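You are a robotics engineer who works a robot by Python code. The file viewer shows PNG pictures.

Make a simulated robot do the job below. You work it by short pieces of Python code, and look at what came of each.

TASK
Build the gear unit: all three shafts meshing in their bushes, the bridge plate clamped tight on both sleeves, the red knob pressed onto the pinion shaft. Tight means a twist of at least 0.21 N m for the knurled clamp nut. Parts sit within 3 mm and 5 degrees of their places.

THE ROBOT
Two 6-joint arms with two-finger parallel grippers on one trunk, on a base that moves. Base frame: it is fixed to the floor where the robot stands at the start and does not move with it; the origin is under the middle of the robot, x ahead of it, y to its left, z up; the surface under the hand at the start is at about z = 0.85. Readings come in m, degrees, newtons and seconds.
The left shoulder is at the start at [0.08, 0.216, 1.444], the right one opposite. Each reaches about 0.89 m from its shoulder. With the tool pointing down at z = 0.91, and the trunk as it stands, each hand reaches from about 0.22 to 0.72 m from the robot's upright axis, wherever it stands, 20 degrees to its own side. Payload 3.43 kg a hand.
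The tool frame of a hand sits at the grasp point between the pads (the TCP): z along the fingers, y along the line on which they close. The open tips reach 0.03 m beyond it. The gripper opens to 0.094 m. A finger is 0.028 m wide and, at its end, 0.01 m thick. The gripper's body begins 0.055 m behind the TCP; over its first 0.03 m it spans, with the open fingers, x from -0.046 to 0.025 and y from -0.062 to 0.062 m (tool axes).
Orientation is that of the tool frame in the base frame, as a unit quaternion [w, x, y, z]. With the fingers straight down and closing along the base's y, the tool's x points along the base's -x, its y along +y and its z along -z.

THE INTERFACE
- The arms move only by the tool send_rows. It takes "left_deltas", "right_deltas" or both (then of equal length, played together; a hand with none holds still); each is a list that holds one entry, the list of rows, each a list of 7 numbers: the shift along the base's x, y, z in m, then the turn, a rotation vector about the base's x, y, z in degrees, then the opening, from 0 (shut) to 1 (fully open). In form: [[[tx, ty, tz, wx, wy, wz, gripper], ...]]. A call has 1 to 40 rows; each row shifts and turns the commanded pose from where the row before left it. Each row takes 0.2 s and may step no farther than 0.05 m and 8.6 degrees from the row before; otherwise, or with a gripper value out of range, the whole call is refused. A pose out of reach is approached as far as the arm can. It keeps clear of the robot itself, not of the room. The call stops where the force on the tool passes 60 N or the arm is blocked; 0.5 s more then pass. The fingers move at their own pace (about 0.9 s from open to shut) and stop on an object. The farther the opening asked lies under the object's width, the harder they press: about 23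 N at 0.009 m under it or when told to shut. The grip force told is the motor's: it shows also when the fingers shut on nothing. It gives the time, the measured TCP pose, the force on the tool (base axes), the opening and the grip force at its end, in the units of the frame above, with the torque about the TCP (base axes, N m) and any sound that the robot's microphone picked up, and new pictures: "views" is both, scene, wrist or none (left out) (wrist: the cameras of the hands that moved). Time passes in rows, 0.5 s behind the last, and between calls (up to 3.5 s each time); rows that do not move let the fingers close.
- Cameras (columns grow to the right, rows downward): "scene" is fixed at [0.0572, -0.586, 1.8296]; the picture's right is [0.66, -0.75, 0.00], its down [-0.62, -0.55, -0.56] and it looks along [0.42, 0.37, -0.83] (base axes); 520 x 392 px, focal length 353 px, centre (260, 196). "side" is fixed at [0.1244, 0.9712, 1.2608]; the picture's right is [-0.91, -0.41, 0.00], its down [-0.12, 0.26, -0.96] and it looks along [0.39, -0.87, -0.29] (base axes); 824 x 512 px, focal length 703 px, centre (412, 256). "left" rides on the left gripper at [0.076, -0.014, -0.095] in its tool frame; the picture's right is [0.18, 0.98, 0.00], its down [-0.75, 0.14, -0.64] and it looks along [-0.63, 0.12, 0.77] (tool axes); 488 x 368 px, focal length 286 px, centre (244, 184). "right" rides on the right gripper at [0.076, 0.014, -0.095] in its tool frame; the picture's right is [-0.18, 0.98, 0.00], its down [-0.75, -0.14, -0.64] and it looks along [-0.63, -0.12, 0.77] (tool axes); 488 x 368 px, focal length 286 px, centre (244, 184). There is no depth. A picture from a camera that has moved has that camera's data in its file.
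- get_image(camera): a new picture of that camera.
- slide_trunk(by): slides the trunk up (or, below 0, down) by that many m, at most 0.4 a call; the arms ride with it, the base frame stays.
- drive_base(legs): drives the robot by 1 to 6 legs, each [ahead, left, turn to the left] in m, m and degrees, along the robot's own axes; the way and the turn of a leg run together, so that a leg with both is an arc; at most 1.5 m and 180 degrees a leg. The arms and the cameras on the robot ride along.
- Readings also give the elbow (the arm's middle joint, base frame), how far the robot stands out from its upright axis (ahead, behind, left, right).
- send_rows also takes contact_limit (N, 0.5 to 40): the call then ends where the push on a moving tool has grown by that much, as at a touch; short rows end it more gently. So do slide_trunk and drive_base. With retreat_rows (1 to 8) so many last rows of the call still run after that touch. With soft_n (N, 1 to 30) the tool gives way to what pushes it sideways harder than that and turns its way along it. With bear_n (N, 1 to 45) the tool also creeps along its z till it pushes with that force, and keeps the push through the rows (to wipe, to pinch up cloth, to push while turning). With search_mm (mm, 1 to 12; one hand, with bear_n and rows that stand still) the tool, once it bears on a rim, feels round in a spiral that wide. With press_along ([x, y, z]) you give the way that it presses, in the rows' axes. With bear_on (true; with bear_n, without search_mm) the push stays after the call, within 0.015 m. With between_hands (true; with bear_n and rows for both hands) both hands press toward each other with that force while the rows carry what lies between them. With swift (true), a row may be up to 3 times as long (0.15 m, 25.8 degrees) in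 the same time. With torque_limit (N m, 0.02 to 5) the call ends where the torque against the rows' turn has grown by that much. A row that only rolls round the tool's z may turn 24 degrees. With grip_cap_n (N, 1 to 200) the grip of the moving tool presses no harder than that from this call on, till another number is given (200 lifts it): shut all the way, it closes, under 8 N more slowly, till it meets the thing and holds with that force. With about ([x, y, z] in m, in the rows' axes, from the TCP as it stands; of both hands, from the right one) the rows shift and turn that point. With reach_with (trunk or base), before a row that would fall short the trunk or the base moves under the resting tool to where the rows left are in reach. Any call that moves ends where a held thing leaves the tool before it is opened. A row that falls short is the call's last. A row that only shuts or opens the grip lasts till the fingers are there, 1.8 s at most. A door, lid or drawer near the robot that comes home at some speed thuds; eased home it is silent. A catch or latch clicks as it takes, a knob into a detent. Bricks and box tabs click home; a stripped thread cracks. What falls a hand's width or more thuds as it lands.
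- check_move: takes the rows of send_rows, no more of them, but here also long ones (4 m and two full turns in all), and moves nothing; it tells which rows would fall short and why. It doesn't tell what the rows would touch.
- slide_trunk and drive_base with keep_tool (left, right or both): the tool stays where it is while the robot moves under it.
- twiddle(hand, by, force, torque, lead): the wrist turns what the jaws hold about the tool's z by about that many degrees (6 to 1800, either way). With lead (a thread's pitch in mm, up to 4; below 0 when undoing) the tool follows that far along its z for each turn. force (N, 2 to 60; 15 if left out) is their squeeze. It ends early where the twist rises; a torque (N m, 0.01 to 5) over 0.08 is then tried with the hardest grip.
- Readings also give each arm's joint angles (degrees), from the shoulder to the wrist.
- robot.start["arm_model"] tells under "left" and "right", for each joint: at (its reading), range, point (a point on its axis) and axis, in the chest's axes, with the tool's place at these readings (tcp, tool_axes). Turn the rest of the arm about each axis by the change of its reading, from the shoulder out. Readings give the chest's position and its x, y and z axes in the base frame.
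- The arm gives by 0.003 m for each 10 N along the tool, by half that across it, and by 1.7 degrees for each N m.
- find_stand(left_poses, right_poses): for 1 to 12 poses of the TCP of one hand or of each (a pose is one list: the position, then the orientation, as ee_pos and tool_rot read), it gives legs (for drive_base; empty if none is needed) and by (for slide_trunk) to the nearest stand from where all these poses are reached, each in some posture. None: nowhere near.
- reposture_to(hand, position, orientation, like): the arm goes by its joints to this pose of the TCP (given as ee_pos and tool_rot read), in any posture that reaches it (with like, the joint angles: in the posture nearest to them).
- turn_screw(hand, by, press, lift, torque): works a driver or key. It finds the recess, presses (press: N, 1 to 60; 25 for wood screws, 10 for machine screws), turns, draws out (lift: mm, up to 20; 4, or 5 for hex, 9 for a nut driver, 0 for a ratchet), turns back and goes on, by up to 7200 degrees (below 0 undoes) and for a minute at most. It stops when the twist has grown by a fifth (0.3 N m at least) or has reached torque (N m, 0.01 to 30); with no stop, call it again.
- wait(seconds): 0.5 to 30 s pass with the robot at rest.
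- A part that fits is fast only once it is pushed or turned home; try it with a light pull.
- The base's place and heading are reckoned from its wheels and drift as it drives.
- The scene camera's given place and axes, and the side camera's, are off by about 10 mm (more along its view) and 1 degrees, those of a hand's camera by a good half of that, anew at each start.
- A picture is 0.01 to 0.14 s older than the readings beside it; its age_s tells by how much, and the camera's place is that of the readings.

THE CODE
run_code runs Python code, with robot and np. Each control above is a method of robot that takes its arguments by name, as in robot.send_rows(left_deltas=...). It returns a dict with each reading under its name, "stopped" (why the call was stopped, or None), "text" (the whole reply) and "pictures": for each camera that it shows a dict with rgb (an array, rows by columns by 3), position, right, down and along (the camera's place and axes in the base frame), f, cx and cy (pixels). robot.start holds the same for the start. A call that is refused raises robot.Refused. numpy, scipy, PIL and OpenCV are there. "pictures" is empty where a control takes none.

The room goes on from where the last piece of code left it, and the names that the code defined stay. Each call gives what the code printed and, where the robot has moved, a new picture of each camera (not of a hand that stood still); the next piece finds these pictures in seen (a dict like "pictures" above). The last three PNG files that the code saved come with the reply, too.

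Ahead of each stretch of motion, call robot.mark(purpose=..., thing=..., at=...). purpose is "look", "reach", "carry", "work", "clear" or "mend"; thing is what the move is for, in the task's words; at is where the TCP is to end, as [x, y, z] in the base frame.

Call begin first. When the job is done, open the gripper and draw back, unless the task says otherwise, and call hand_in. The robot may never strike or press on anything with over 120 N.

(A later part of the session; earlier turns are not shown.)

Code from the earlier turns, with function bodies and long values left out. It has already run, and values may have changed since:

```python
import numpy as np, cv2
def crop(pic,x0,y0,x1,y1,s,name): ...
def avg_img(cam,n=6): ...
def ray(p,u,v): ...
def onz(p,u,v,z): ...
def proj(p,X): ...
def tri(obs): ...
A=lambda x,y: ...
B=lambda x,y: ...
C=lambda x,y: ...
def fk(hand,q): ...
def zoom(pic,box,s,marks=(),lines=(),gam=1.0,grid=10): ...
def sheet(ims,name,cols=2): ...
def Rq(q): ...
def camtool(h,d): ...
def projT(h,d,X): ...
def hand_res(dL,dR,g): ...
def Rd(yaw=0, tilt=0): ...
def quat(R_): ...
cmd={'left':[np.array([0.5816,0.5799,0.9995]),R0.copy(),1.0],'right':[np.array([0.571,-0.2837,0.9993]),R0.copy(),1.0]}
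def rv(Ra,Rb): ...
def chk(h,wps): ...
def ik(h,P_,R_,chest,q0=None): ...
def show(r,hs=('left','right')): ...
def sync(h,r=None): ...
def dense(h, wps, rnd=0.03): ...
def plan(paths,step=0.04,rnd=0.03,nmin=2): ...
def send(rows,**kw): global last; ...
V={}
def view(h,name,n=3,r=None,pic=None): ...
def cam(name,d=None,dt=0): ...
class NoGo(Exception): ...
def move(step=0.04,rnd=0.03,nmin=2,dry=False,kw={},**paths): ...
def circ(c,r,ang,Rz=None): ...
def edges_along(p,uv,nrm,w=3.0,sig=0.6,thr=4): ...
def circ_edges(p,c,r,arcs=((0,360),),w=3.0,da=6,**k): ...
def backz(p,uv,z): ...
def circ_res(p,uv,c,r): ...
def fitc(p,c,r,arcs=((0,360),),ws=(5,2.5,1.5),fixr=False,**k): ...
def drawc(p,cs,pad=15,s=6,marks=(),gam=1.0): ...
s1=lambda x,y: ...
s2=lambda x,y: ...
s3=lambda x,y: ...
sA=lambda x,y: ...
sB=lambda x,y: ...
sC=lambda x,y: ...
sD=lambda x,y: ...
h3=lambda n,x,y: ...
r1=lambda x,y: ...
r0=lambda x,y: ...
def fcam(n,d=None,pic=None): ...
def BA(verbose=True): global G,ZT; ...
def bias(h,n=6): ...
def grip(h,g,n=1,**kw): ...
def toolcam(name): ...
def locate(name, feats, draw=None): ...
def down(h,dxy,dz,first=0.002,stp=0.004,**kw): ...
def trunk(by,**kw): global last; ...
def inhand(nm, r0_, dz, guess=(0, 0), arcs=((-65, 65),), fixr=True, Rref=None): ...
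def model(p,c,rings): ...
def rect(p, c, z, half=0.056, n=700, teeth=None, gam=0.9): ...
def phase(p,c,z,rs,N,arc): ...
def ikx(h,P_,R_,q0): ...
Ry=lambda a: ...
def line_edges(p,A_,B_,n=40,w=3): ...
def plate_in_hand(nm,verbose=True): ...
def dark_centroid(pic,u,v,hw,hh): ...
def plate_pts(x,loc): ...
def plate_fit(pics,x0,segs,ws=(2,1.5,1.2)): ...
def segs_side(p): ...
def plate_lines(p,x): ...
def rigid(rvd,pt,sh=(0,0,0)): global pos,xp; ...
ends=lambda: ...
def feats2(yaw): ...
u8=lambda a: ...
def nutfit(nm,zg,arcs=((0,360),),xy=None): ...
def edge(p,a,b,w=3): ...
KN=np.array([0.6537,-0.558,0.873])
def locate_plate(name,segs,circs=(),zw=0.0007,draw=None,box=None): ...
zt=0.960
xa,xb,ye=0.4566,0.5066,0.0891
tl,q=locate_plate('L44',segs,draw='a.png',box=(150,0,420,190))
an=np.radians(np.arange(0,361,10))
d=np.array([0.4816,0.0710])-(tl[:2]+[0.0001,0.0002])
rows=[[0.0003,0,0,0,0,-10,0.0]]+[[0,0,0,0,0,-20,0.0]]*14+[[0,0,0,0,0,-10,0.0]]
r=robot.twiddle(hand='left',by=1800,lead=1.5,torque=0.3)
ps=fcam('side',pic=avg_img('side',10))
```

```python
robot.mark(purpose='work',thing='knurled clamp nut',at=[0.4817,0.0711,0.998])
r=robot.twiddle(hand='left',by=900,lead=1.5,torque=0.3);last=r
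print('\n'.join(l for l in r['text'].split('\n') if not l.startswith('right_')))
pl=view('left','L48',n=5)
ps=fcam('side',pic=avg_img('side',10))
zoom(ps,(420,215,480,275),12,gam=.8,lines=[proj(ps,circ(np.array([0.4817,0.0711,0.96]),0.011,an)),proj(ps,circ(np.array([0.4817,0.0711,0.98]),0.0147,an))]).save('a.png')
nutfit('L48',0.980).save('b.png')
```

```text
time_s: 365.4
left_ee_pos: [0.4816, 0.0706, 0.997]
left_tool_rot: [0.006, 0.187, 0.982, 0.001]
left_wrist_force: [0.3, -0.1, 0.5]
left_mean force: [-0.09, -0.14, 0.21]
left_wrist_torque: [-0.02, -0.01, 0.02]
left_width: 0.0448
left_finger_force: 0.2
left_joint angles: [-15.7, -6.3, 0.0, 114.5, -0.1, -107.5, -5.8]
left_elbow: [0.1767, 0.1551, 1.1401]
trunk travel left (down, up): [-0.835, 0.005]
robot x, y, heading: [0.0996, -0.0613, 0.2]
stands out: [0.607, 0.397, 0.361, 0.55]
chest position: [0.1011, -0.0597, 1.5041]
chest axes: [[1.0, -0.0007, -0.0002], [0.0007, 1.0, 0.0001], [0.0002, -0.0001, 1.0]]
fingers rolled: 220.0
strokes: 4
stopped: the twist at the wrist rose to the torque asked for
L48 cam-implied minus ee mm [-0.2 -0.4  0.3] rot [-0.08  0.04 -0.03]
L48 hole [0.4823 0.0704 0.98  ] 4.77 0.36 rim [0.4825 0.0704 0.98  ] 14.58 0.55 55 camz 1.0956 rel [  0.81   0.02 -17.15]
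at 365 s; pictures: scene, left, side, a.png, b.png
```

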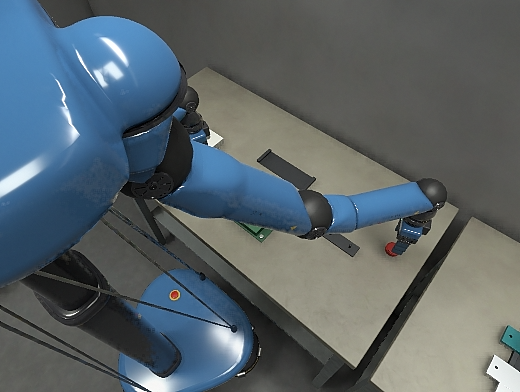

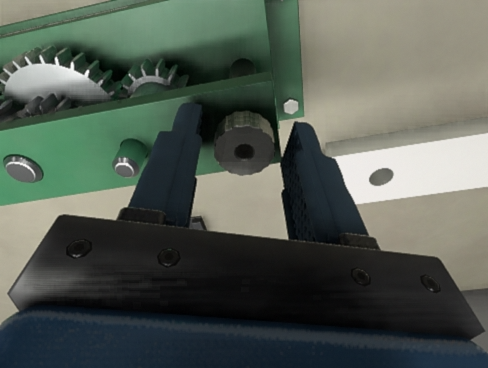

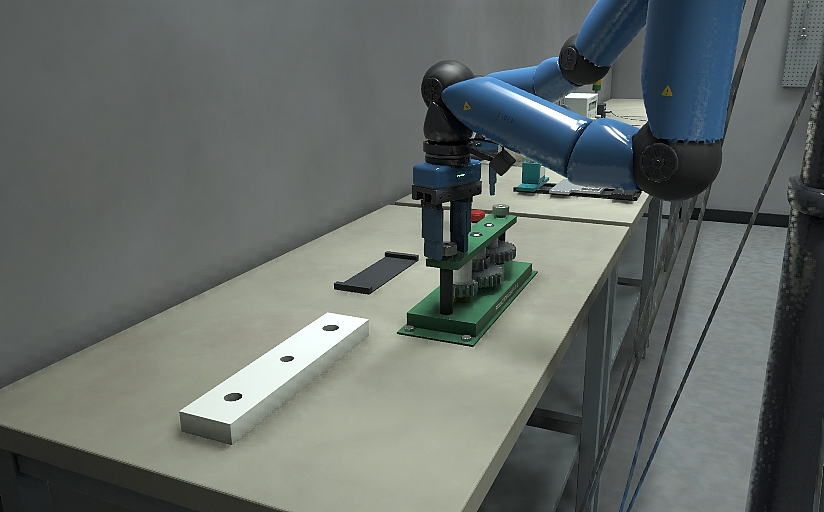

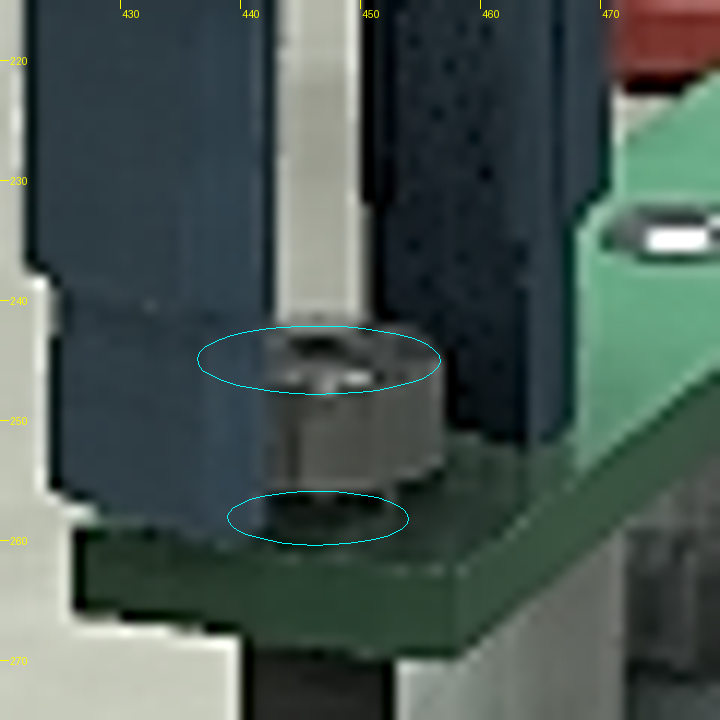

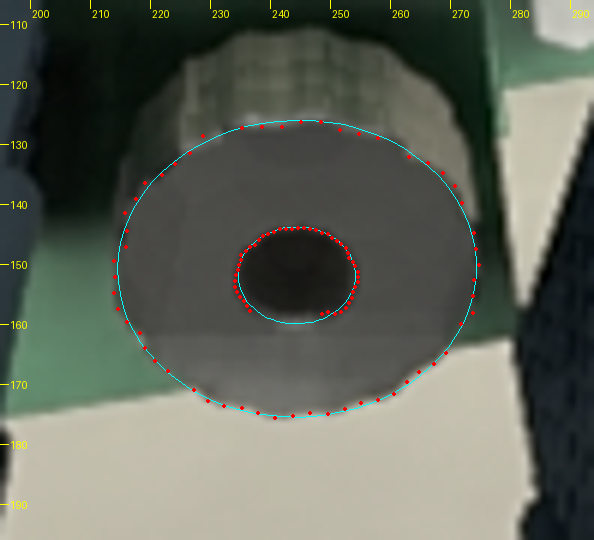

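```python
pl=view('left','L49',n=16)
ims=[]
for nm,dz in (('R30',0.0168),('L47',0.0181),('L49',0.0163)):
    p=cam(nm);t=V[nm]['t']
    h,rh,uv,e=fitc(p,np.array([t[0],t[1],t[2]-dz]),0.005,ws=(4,2,1.5))
    u,v=proj(p,h[None])[0]
    q=dict(p);x=np.asarray(p['rgb'],float);sub=x[int(v)-6:int(v)+6,int(u)-7:int(u)+7];lo,hi=sub.min(),sub.max();q['rgb']=np.clip((x-lo)/(hi-lo),0,1)*255
    ims.append(zoom(q,(u-16,v-16,u+16,v+16),18,gam=.8,lines=[proj(p,circ(h,0.005,an))]+[proj(p,circ(h-[0,0,d],0.0036,an)) for d in (0.005,)]))
    print(nm,h,rh)
sheet(ims,'a.png',3)
```

```text
L49 cam-implied minus ee mm [-0.2 -0.4  0.3] rot [-0.08  0.04 -0.03]
R30 [ 0.4812 -0.1934  0.9813] 0.0050348515292227385
L47 [0.4808 0.0709 0.9828] 0.004866007227735377
L49 [0.4817 0.0705 0.9809] 0.004732198094532485
at 365 s; pictures: a.png
```

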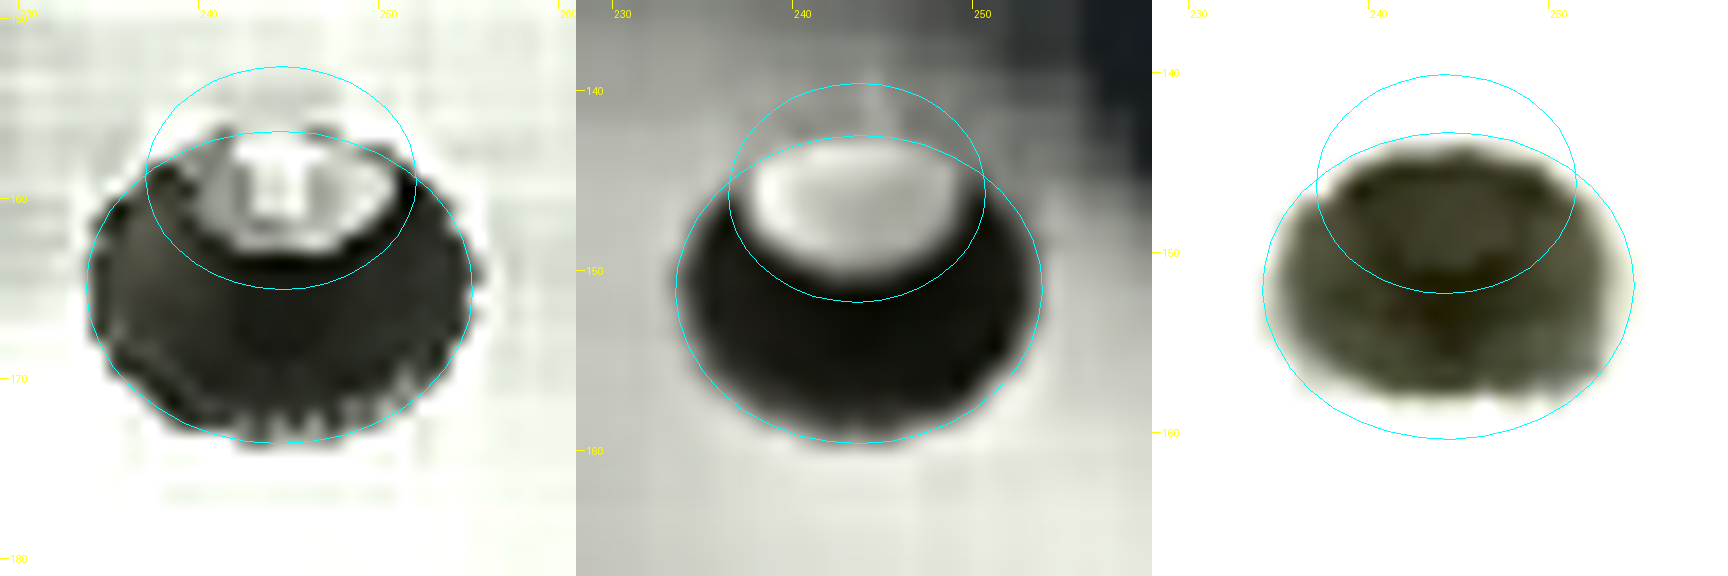

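```python
pr=view('right','R32',n=8)
p=cam('R32')
for z in (0.871,0.873,0.875):
    c,r_,uv,e=fitc(p,np.array([KN[0],KN[1],z]),0.0195,arcs=((170,410),),ws=(4,2,1.5));print(z,np.round(c,4),round(r_*1e3,2),e,len(uv))
c,r_,uv,e=fitc(p,np.array([KN[0],KN[1],0.873]),0.0195,arcs=((170,410),),ws=(4,2,1.5))
a=drawc(p,[(c,r_)],pad=25,s=7,marks=uv,gam=.8)
sc=fcam('scene',pic=avg_img('scene',10));u,v=proj(sc,c[None])[0]
b=zoom(sc,(u-16,v-16,u+16,v+16),20,lines=[proj(sc,circ(c,r_,an))])
sheet([a,b],'a.png',2)
print(V['R32']['t'],cmd['right'][0])
```

```text
R32 cam-implied minus ee mm [-2.3  2.1  2.6] rot [ 0.03 -0.1   0.25]
0.871 [ 0.6535 -0.5579  0.871 ] 20.91 0.42107728191734367 39
0.873 [ 0.6534 -0.557   0.873 ] 20.66 0.4218879021135217 39
0.875 [ 0.6532 -0.5561  0.875 ] 20.41 0.4220944863815876 39
[ 0.6538 -0.5589  0.9475] [ 0.6537 -0.558   0.945 ]
at 365 s; pictures: a.png
```

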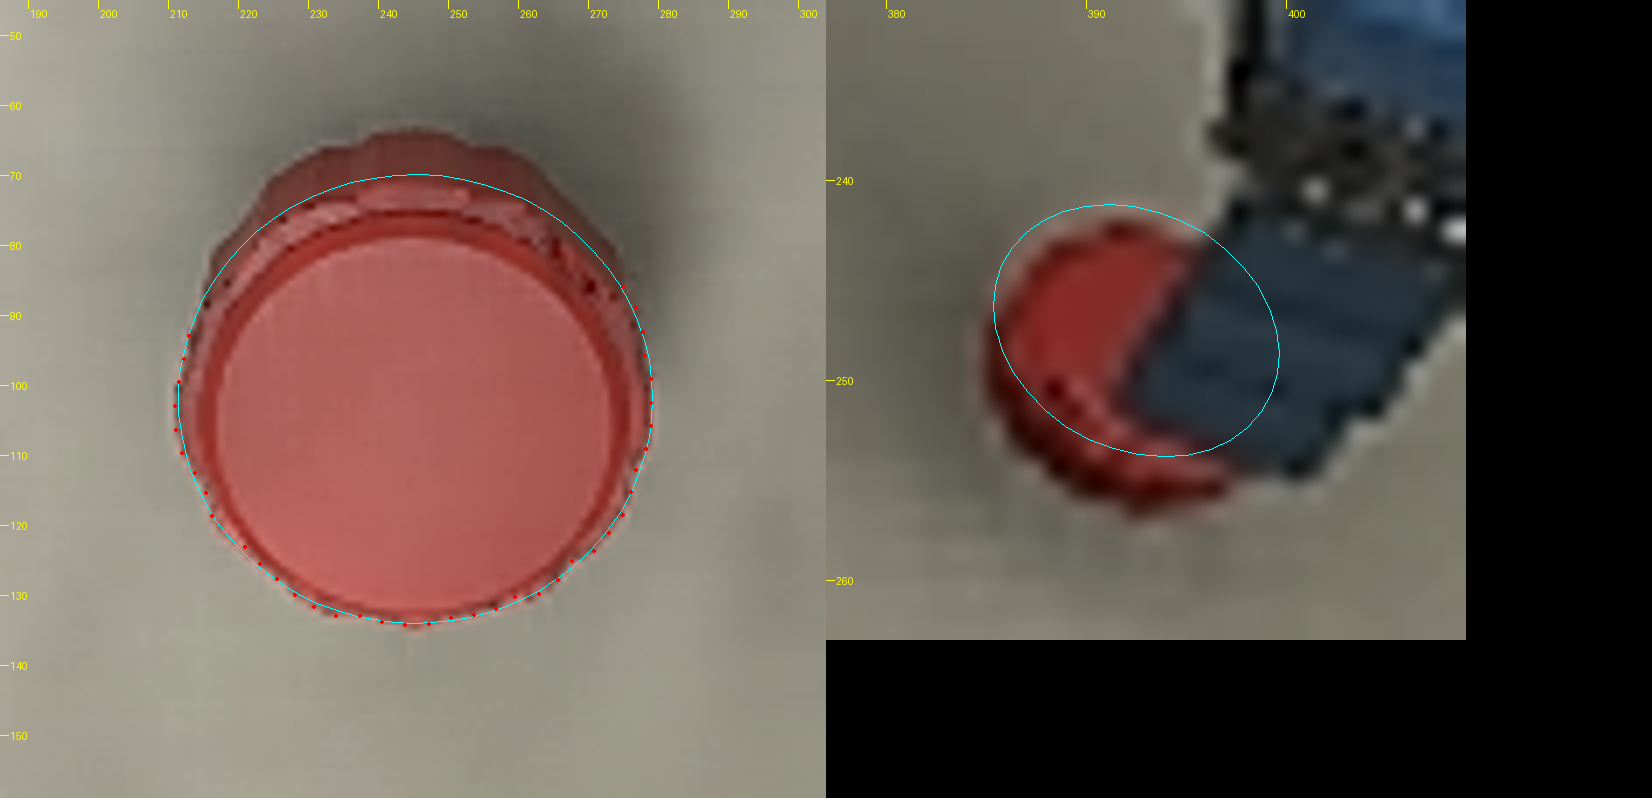

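```python
Rl=Rq(last['left_tool_rot']);yawL=np.degrees(np.arctan2(-Rl[1,0],-Rl[0,0]));print(yawL)
cmd['left']=[np.array([0.4816,0.0705,0.997]),Rd(yawL),0.48]
robot.mark(purpose='clear',thing='knurled clamp nut',at=[0.52,0.36,1.03])
r=move(step=0.04,rnd=0.012,left=[(np.array([0.4816,0.0705,1.029]),None,0.48),(np.array([0.49,0.13,1.03]),None,0.55),(np.array([0.52,0.36,1.03]),None,0.7)])
robot.mark(purpose='reach',thing='red knob',at=[0.6535,-0.558,0.888])
r=trunk(-0.0585)
pr=view('right','R33',n=6)
```

```text
-21.56461093712271
t 368.4 stopped: None
  left pos [0.5206, 0.3632, 1.0327] err mm [0.6 3.2 2.7] rot err [-0.24 -0.65 -0.11] F [0.5, -0.4, -0.5] T [-0.01, -0.03, 0.0] w 0.069 gf 0.0 q [31.7, 8.3, 0.0, 104.3, 0.6, -112.0, -53.0]
  chest [0.1013, -0.0595, 1.5041] base [0.0996, -0.0613, 0.2]
  >> left joints allow a turn about the tool's z of: [120.0, -220.0]
t 369.7 stopped: None
  left pos [0.5206, 0.3635, 0.9746] err mm [0.6 3.5 3.1] rot err [-0.24 -0.65 -0.11] F [0.3, -1.0, 0.0] T [-0.01, 0.02, 0.01] w 0.0658 gf 0.0 q [31.7, 8.4, 0.0, 104.2, 0.6, -112.0, -53.0]
  right pos [0.6527, -0.5587, 0.8897] err mm [-1.  -0.7  3.2] rot err [-0.09  0.07  0.16] F [0.9, 0.3, 0.4] T [-0.02, 0.02, -0.01] w 0.0618 gf 0.0 q [30.8, 35.6, 0.0, 47.1, -0.1, -82.7, 38.5]
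  chest [0.1002, -0.0588, 1.4455] base [0.0996, -0.0613, 0.2]
[-0.776, 0.064]
R33 cam-implied minus ee mm [ 1.9 -0.2 -1. ] rot [0.04 0.07 0.17]
at 370 s; pictures: scene, right, left, side
```

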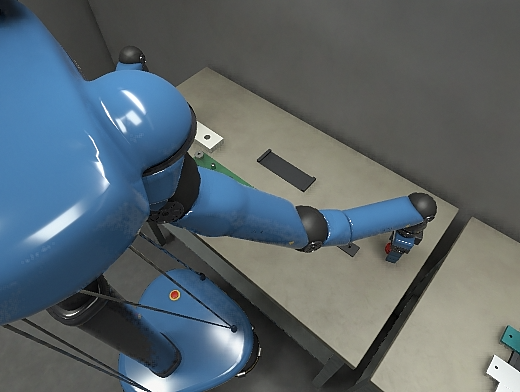

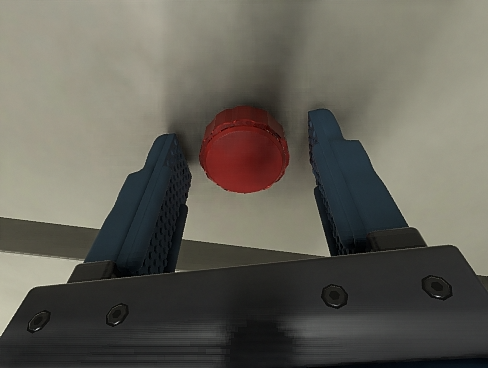

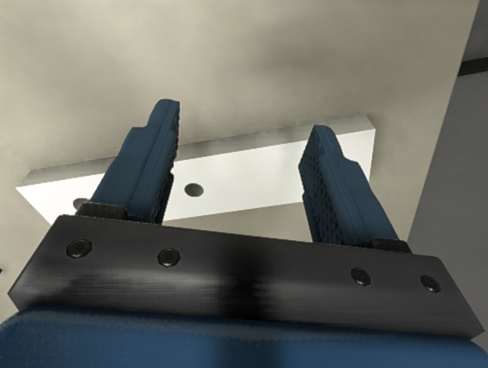

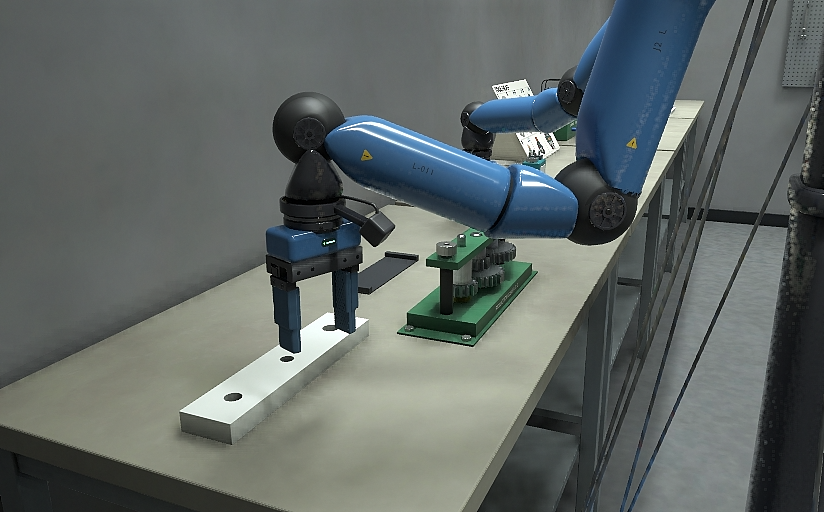

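```python
ims=[]
for z in (0.871,0.873,0.875):
    out=[]
    for nm in ('R32','R33'):
        p=cam(nm)
        c,r_,uv,e=fitc(p,np.array([0.6535,-0.558,z]),0.0208,arcs=((170,410),),ws=(3,2,1.5));out.append((nm,np.round(c,4),round(r_*1e3,2),round(e,2)))
        if z==0.871: ims.append(drawc(p,[(c,r_)],pad=25,s=6,marks=uv,gam=.6))
    print(out)
sheet(ims,'a.png',2)
print(V['R33']['t'])
```

```text
[('R32', array([ 0.6535, -0.5579,  0.871 ]), np.float64(20.91), 0.42), ('R33', array([ 0.6532, -0.5582,  0.871 ]), np.float64(20.81), 0.23)]
[('R32', array([ 0.6534, -0.557 ,  0.873 ]), np.float64(20.66), 0.42), ('R33', array([ 0.653 , -0.5568,  0.873 ]), np.float64(20.43), 0.23)]
[('R32', array([ 0.6532, -0.5561,  0.875 ]), np.float64(20.39), 0.42), ('R33', array([ 0.6528, -0.5554,  0.875 ]), np.float64(20.04), 0.23)]
[ 0.6536 -0.5588  0.8892]
at 370 s; pictures: a.png
```

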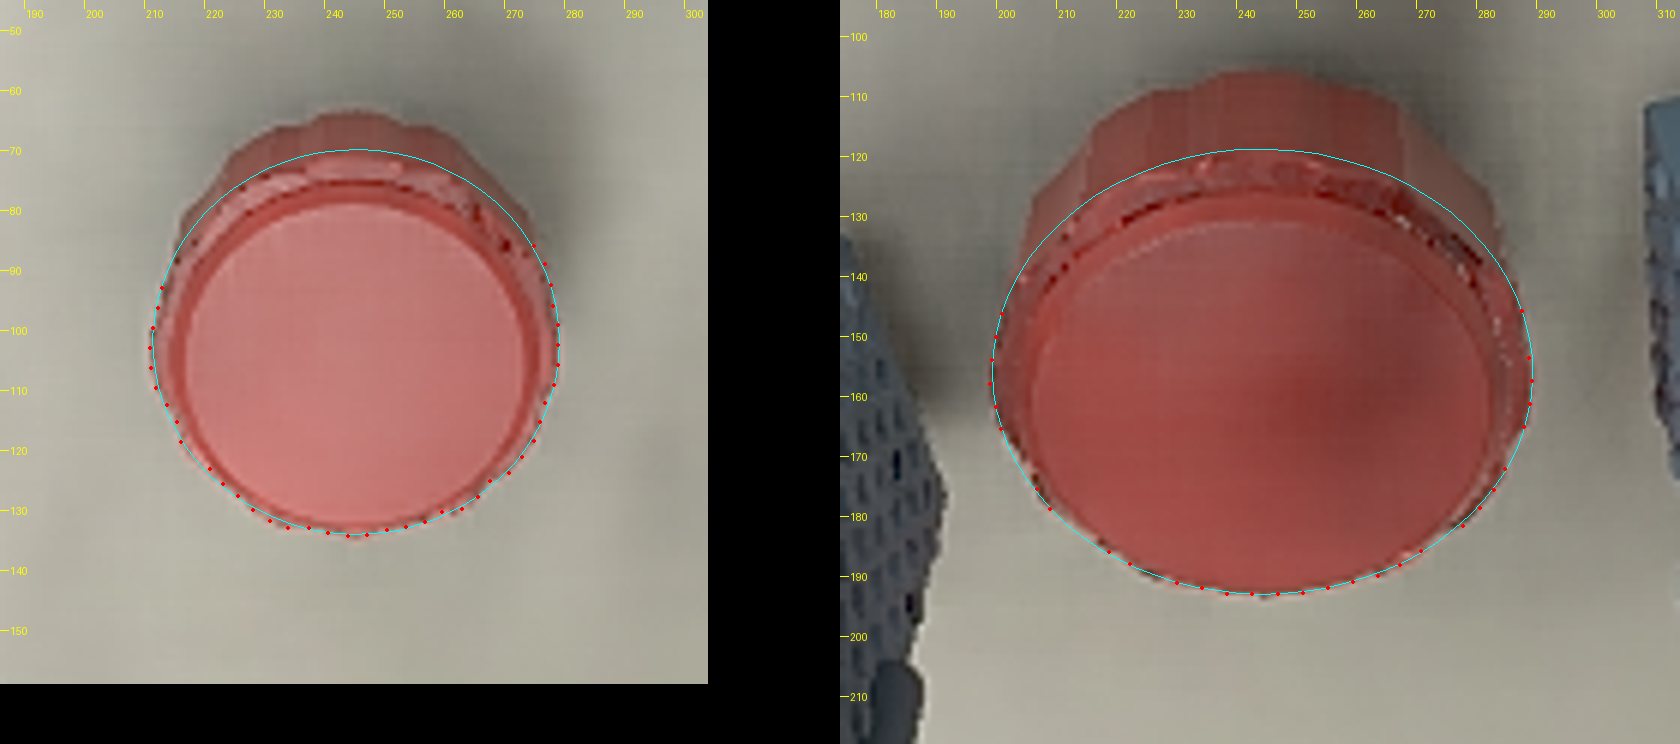

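```python
robot.mark(purpose='reach',thing='red knob',at=[0.6533,-0.558,0.887])
r=send({'right':[[-0.0003,0.0007,-0.002,0,0,0,0.55],[0,0,0,0,0,0,0.0]]})
pr=view('right','R34',n=5)
def knobfit(nm,dz,arcs=((-110-180+0,-110-180+0),)):
    p=cam(nm);t=V[nm]['t'];Rt=V[nm]['R'];yaw=np.degrees(np.arctan2(-Rt[1,0],-Rt[0,0]))
    c,r_,uv,e=fitc(p,t-[0,0,dz],0.0208,arcs=((yaw-50,yaw+50),),fixr=True,ws=(3,2,1.5))
    c2,r2,uv2,e2=fitc(p,c+[0,0,0.003],0.0172,arcs=((yaw+100,yaw+260),),fixr=False,ws=(2,1.5,1.5))
    print(nm,'rim rel',np.round((c-t)*1e3,2),round(e,2),'cap rel',np.round((c2-t)*1e3,2),round(r2*1e3,2),round(e2,2))
    return c-t,drawc(p,[(c,r_),(c2,r2)],pad=25,s=6,marks=np.vstack([uv,uv2]),gam=.6)
dzK=V['R34']['t'][2]-0.871;print(dzK)
oK,im=knobfit('R34',dzK);im.save('a.png')
```

```text
t 370.9 stopped: None
  right pos [0.6518, -0.5576, 0.8867] err mm [-1.6 -0.3  2.2] rot err [-0.12  0.22  0.16] F [0.0, 0.4, 1.6] T [0.01, 0.03, -0.01] w 0.0409 gf 22.9 q [30.8, 35.5, 0.0, 46.8, -0.1, -82.4, 38.4]
  chest [0.1002, -0.0588, 1.4454] base [0.0996, -0.0613, 0.2]
  >> right joints allow a turn about the tool's z of: [130.0, -210.0]
R34 cam-implied minus ee mm [ 0.4 -0.7 -0. ] rot [0.02 0.   0.19]
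0.015693790977247435
R34 rim rel [ -0.24   0.69 -15.69] 0.24 cap rel [ -0.1   -0.14 -12.69] 17.4 0.32
at 371 s; pictures: scene, right, side, a.png
```

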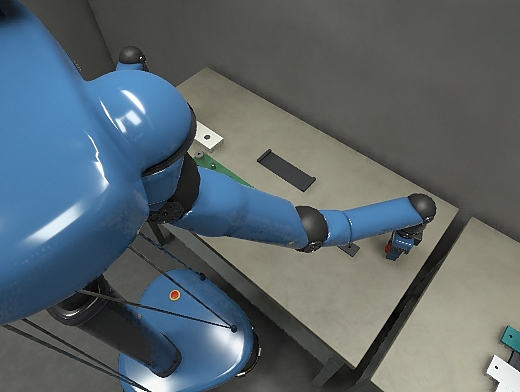

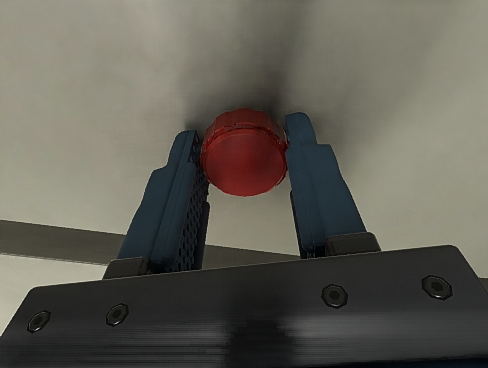

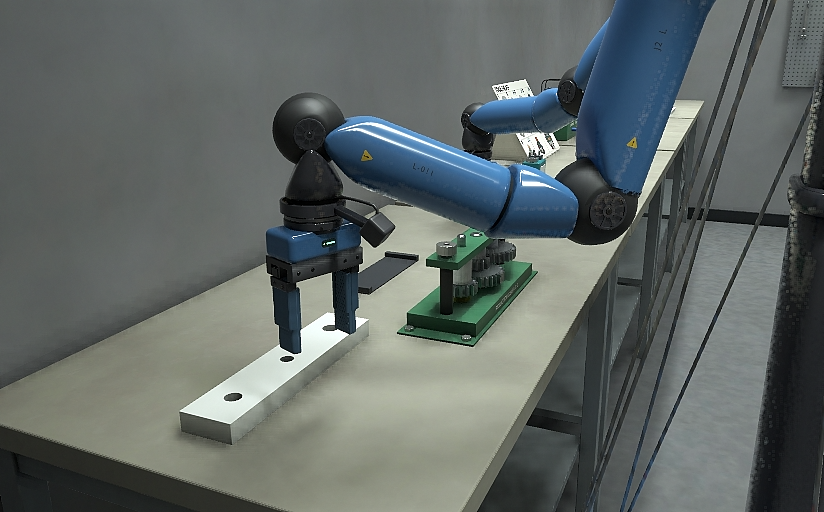

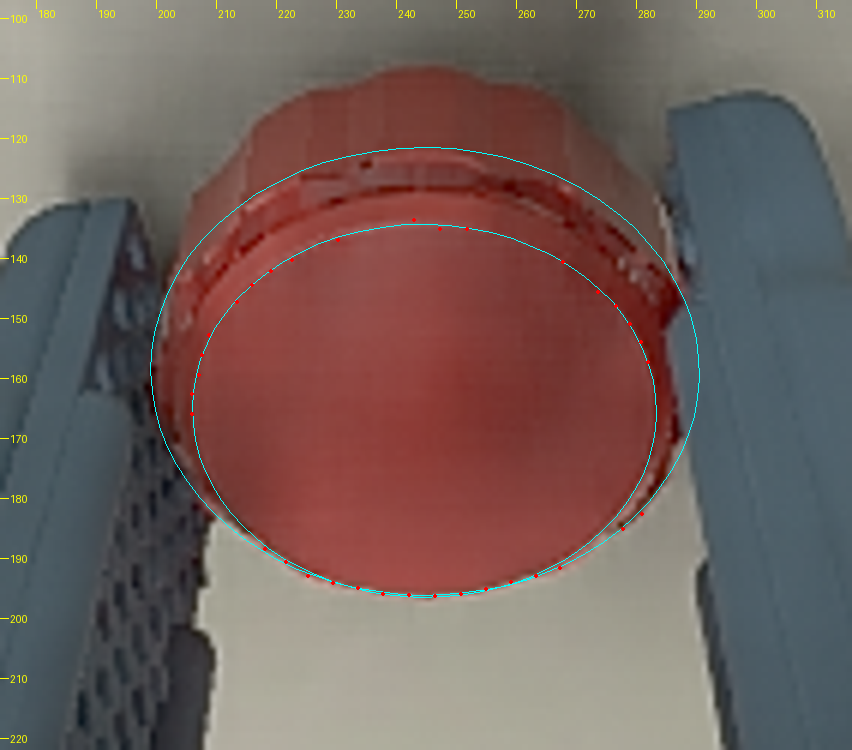

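```python
robot.mark(purpose='carry',thing='red knob',at=[0.4816,0.0078,1.021])
r=trunk(0.0585)
r=move(step=0.04,rnd=0.05,right=[(np.array([0.61,-0.35,1.027]),None,0.0),(np.array([0.53,-0.07,1.027]),None,0.0),(np.array([0.4816,0.006,1.020]),None,0.0)])
pr=view('right','R35',n=6)
oK,im=knobfit('R35',dzK)
ps=fcam('side',pic=avg_img('side',10))
b=zoom(ps,(430,205,495,270),10,gam=.8)
sheet([im,b],'a.png',2)
```

```text
t 372.2 stopped: None
  left pos [0.5199, 0.364, 1.032] err mm [-0.1  4.   2. ] rot err [-0.33 -0.52  0.  ] F [0.0, -0.3, 0.3] T [0.05, 0.02, 0.01] w 0.0658 gf 0.0 q [31.7, 8.3, 0.0, 104.1, 0.6, -111.9, -53.1]
  right pos [0.6526, -0.5587, 0.9443] err mm [-0.8 -1.4  1.3] rot err [-0.12  0.22  0.16] F [0.9, 0.4, 0.4] T [0.03, -0.01, -0.03] w 0.0409 gf 22.5 q [30.9, 35.4, 0.0, 46.8, -0.1, -82.3, 38.4]
  chest [0.1009, -0.0597, 1.5039] base [0.0996, -0.0613, 0.2]
[-0.835, 0.005]
t 376.2 stopped: None
  right pos [0.4795, 0.0052, 1.0212] err mm [-2.1 -0.8  1.2] rot err [-0.19  0.13  0.16] F [0.9, -0.6, -0.5] T [-0.01, 0.02, -0.06] w 0.0409 gf 23.2 q [-43.2, 10.1, 0.0, 99.9, 0.0, -110.2, 112.4]
  chest [0.1006, -0.0604, 1.5028] base [0.0996, -0.0613, 0.2]
  >> right joints allow a turn about the tool's z of: [60.0, -280.0]
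R35 cam-implied minus ee mm [-0.4 -0.2  2.3] rot [0.06 0.03 0.19]
R35 rim rel [ -0.62   0.19 -15.69] 0.54 cap rel [ -0.21   0.27 -12.69] 17.22 0.14
at 376 s; pictures: scene, right, left, side, a.png
```

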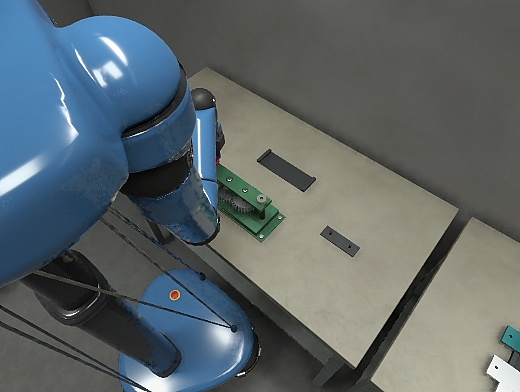

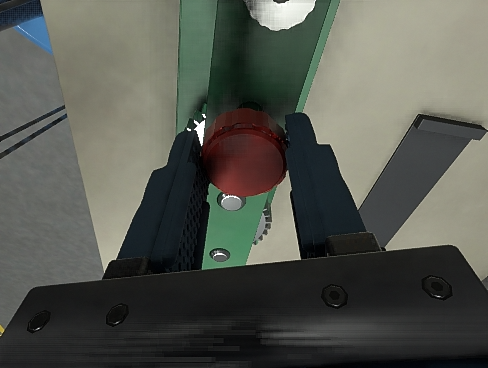

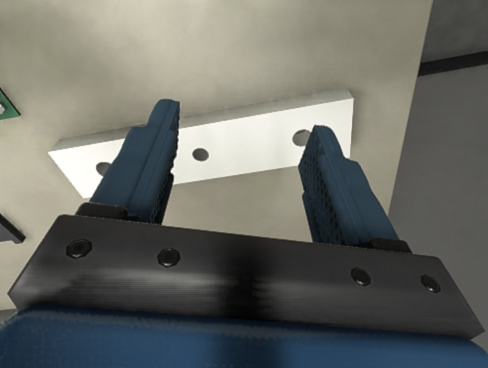

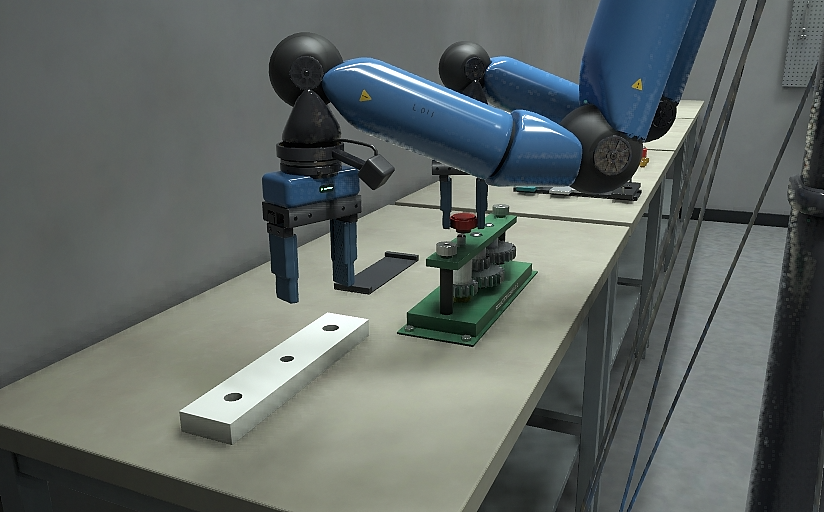

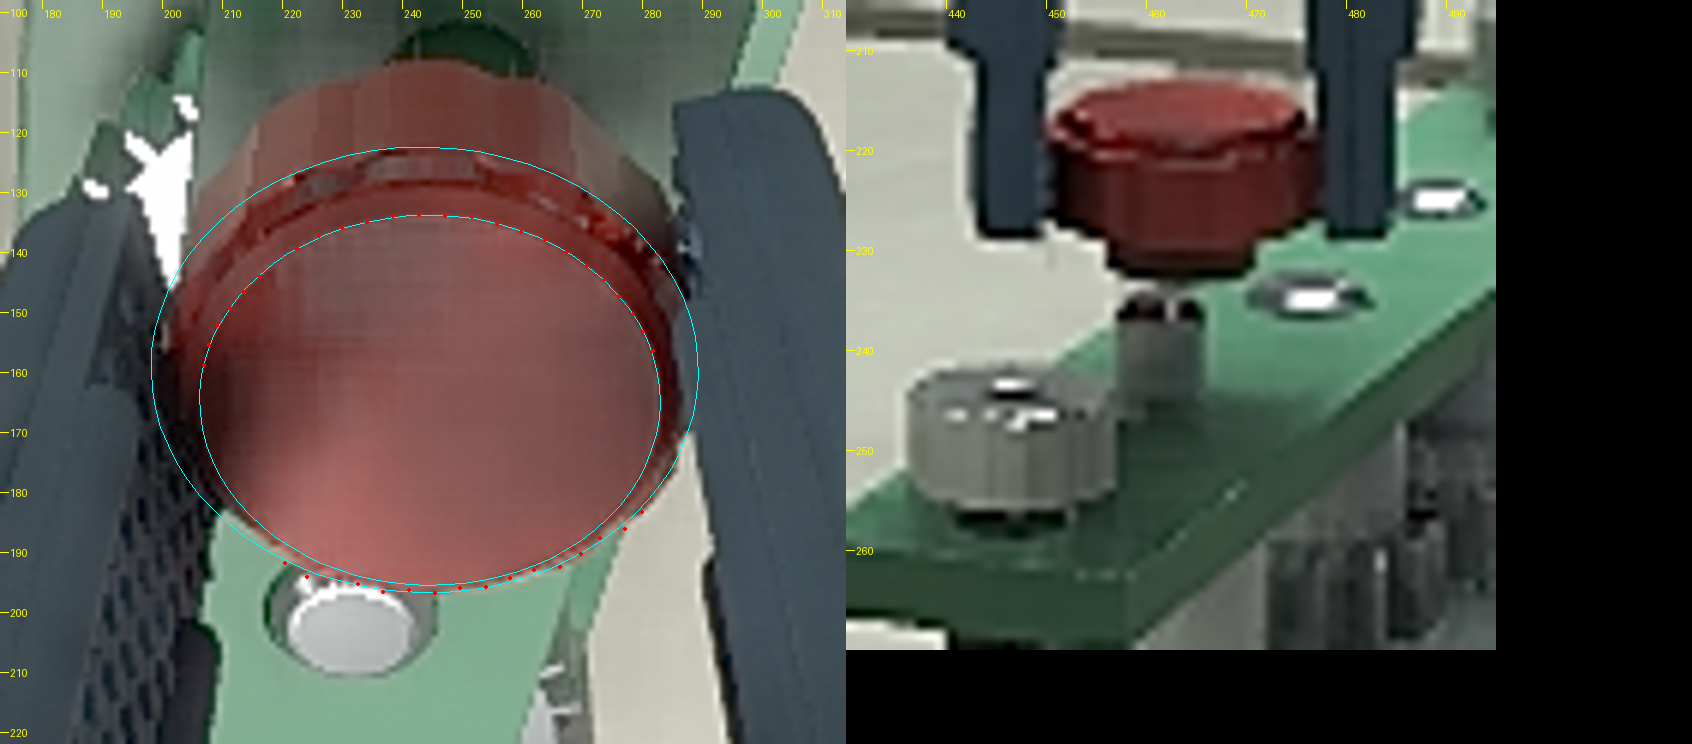

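```python
segs=[([xa,0.06,zt],[xa,0.015,zt]),([xb,0.06,zt],[xb,0.012,zt])]
circs=[(np.array([0.4815,0.0076,0.960]),0.0078,((50,170),)),(np.array([0.4817,0.0711,0.9805]),0.0145,((200,360),))]
tr,q=locate_plate('R35',segs,circs,draw='a.png',box=(150,0,350,270))
for c0,r0_,ar in ((np.array([0.4815,0.0076,0.960]),0.0078,((50,170),)),(np.array([0.4817,0.0711,0.9805]),0.0145,((200,360),))):
    c,r_,uv,e=fitc(q,c0,r0_,arcs=ar,fixr=True,ws=(2,1.5));print(np.round(c,4),e,len(uv))
k=tr+np.array([-0.0002,0.0002,-0.0367]);print('knob bottom',k)
zoom(ps,(440,205,490,255),16,gam=.8,lines=[proj(ps,circ(k,0.011,an)),proj(ps,circ(np.array([0.4815,0.0076,0.9745]),0.007,an)),proj(ps,circ(k+[0,0,0.021],0.0208,an))]).save('b.png')
```

```text
located R35 [ 0.23 -0.21 -1.73] med 0.21 [15, 15, 20, 20] tool [0.4796 0.0049 1.0206] minus cmd [-2.04 -1.13  0.64]
[0.4815 0.0076 0.96  ] 0.2147958060975053 19
[0.4812 0.0709 0.9805] 0.5323930990468617 24
knob bottom [0.4794 0.0051 0.9839]
at 376 s; pictures: a.png, b.png
```

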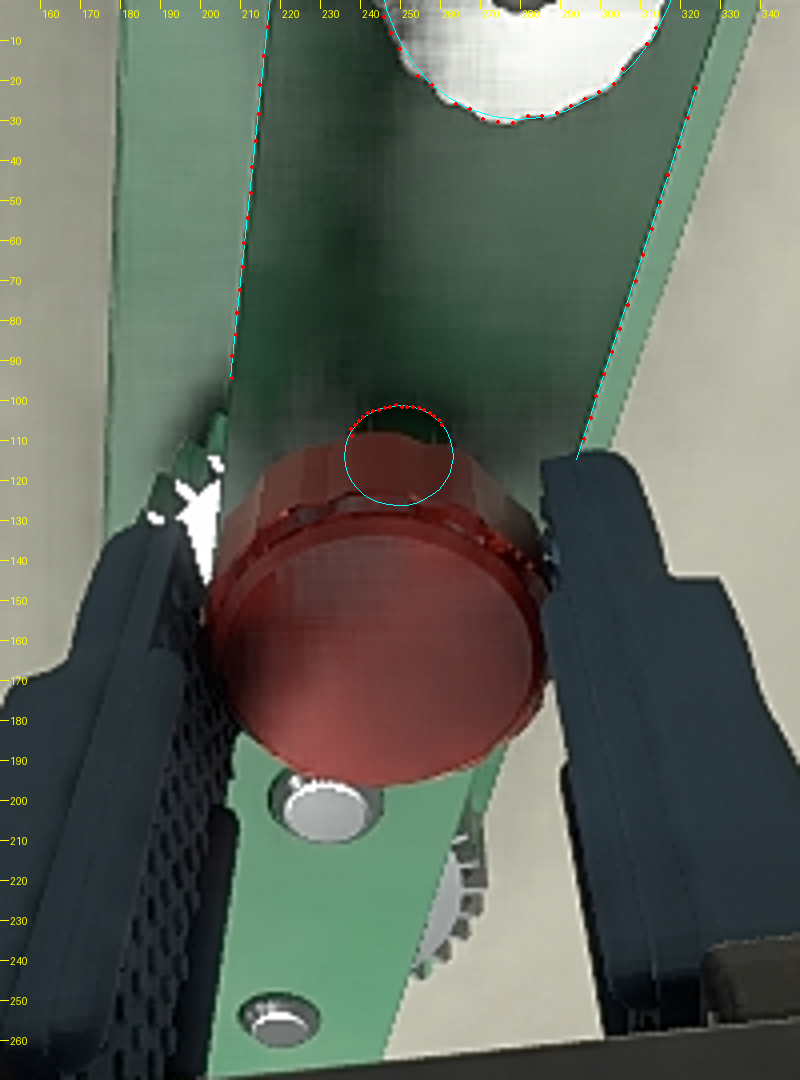

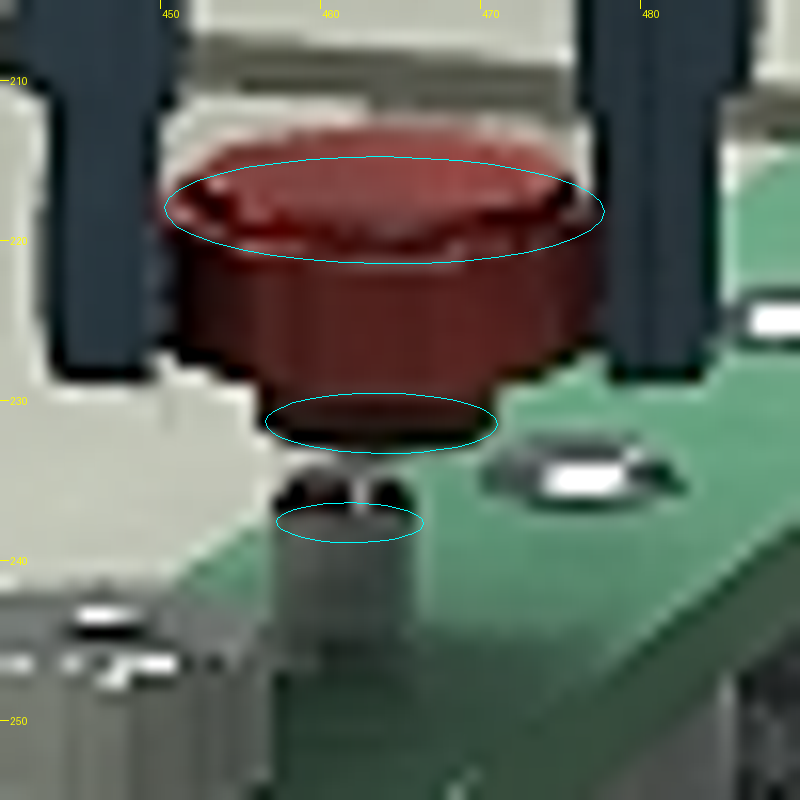

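```python
robot.mark(purpose='carry',thing='red knob',at=[0.4816,0.0076,1.003])
d=np.array([0.4815,0.0076])-k[:2];print(d)
r=down('right',d,0.023,first=0.002,stp=0.003,contact_limit=5)
pr=view('right','R36',n=6)
oK,im=knobfit('R36',dzK)
ps=fcam('side',pic=avg_img('side',10))
b=zoom(ps,(440,210,490,260),14,gam=.8)
sheet([im,b],'a.png',2)
```

```text
[0.0021 0.0025]
t 378.9 stopped: stopped in row 8 (right hand): the force on the tool changed by as much as was asked; the commanded pose now lies on the row's line, as far along as the tool got
  right pos [0.4822, 0.0081, 1.0024] err mm [-1.5 -0.4  5.4] rot err [-0.09  0.07  0.16] F [0.3, 0.6, 0.6] T [0.03, -0.03, 0.03] w 0.0409 gf 22.8 q [-43.2, 10.1, 0.0, 96.3, 0.1, -106.5, 112.5]
  chest [0.1005, -0.0605, 1.5028] base [0.0996, -0.0613, 0.2]
  >> right joints allow a turn about the tool's z of: [60.0, -280.0] | heard: snap | stopped in row 8 (right hand): the force on the tool changed by as much as was asked; the commanded pose now lies on the row's line, as far along as the tool got
R36 cam-implied minus ee mm [ 0.4 -0.8 -0.4] rot [0.04 0.01 0.24]
R36 rim rel [ -0.32   0.64 -15.69] 0.41 cap rel [ -0.16   0.16 -12.69] 17.3 0.17
at 379 s; pictures: scene, right, side, a.png
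```

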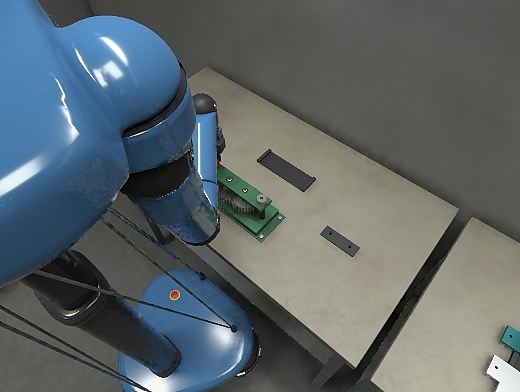

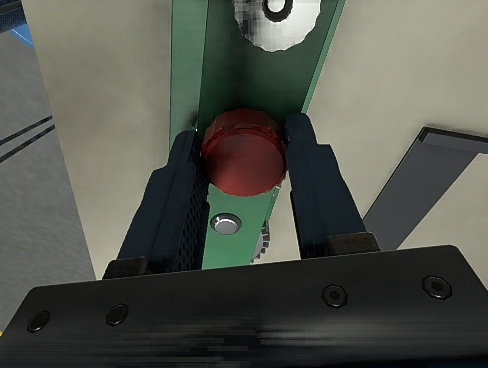

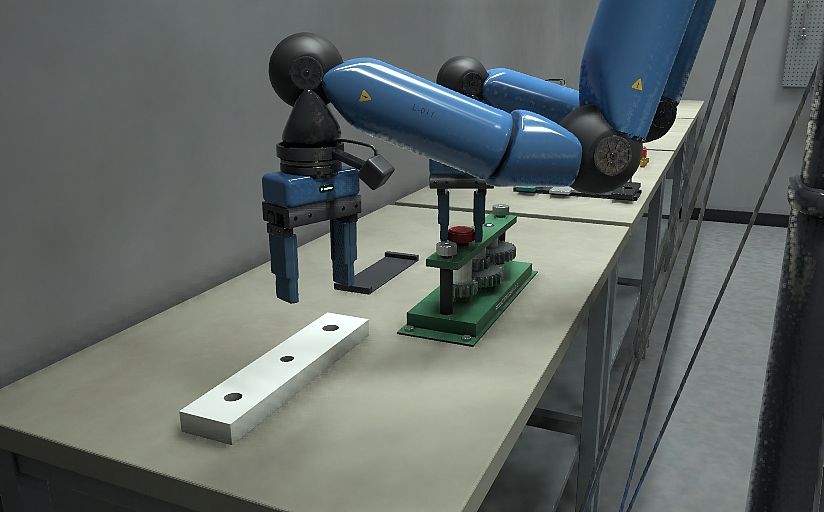

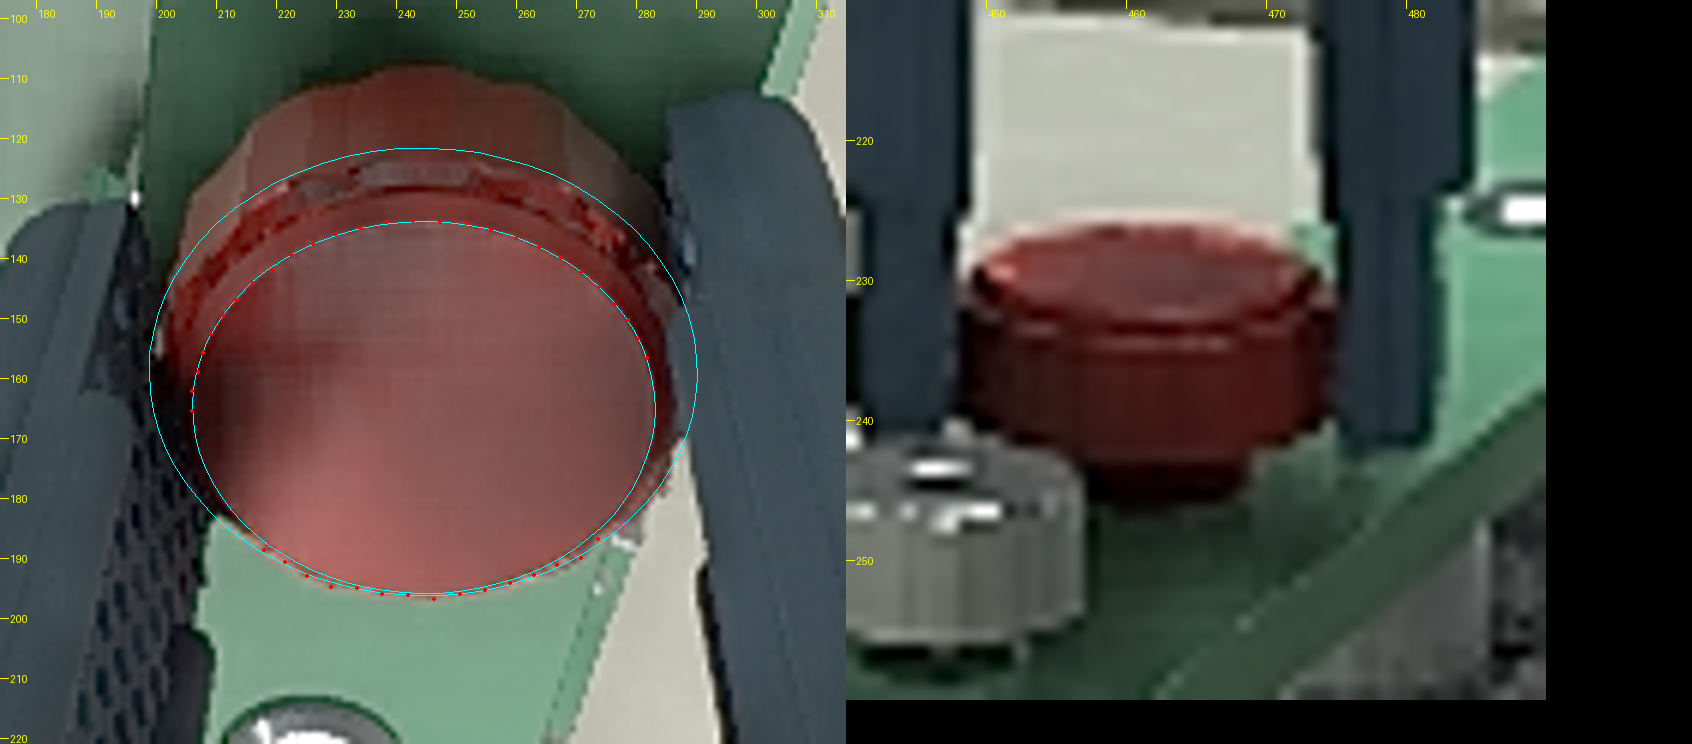

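```python
robot.mark(purpose='work',thing='red knob',at=[0.4816,0.0076,1.001])
r=send({'right':[[0,0,0,0,0,0,0.0]]*6},bear_n=15)
print(r.get('right_mean force'))
pr=view('right','R37',n=6)
oK,im=knobfit('R37',dzK)
ps2=fcam('side',pic=avg_img('side',10))
sheet([zoom(ps,(440,210,490,260),14,gam=.8),zoom(ps2,(440,210,490,260),14,gam=.8)],'a.png',2)
segs=[([xa,0.06,zt],[xa,0.015,zt]),([xb,0.06,zt],[xb,0.012,zt])]
circs=[(np.array([0.4815,0.0709,0.9805]),0.0145,((180,360),)),(np.array([0.4815,0.0709,0.9805]),0.005,((180,360),))]
for nm in('R36','R37'): locate_plate(nm,segs,circs,zw=0.005)
```

```text
t 380.2 stopped: None
  right pos [0.482, 0.0081, 1.0023] err mm [-0.2  0.  -0.1] rot err [ 0.03 -0.16  0.22] F [-0.7, 0.1, 14.4] T [-0.09, 0.04, -0.01] w 0.0409 gf 23.3 q [-43.2, 10.1, 0.0, 96.2, 0.0, -106.3, 112.5]
  chest [0.0996, -0.0603, 1.5038] base [0.0996, -0.0613, 0.2]
  >> right joints allow a turn about the tool's z of: [60.0, -280.0]
[-0.02, 0.22, 12.93]
R37 cam-implied minus ee mm [ 0.1 -0.2 -0.1] rot [-0.04  0.14  0.18]
R37 rim rel [  0.02   0.64 -15.69] 0.19 cap rel [ -0.15   0.19 -12.69] 17.29 0.14
located R36 [-0.34  0.49 -0.84] med 0.31 [16, 11, 28, 30] tool [0.482  0.0082 1.0014] minus cmd [-0.17  0.09 -1.02]
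located R37 [-0.21  0.25 -0.99] med 0.37 [16, 11, 28, 30] tool [0.4818 0.0082 1.0013] minus cmd [-0.16  0.14 -1.03]
at 380 s; pictures: scene, side, a.png
```

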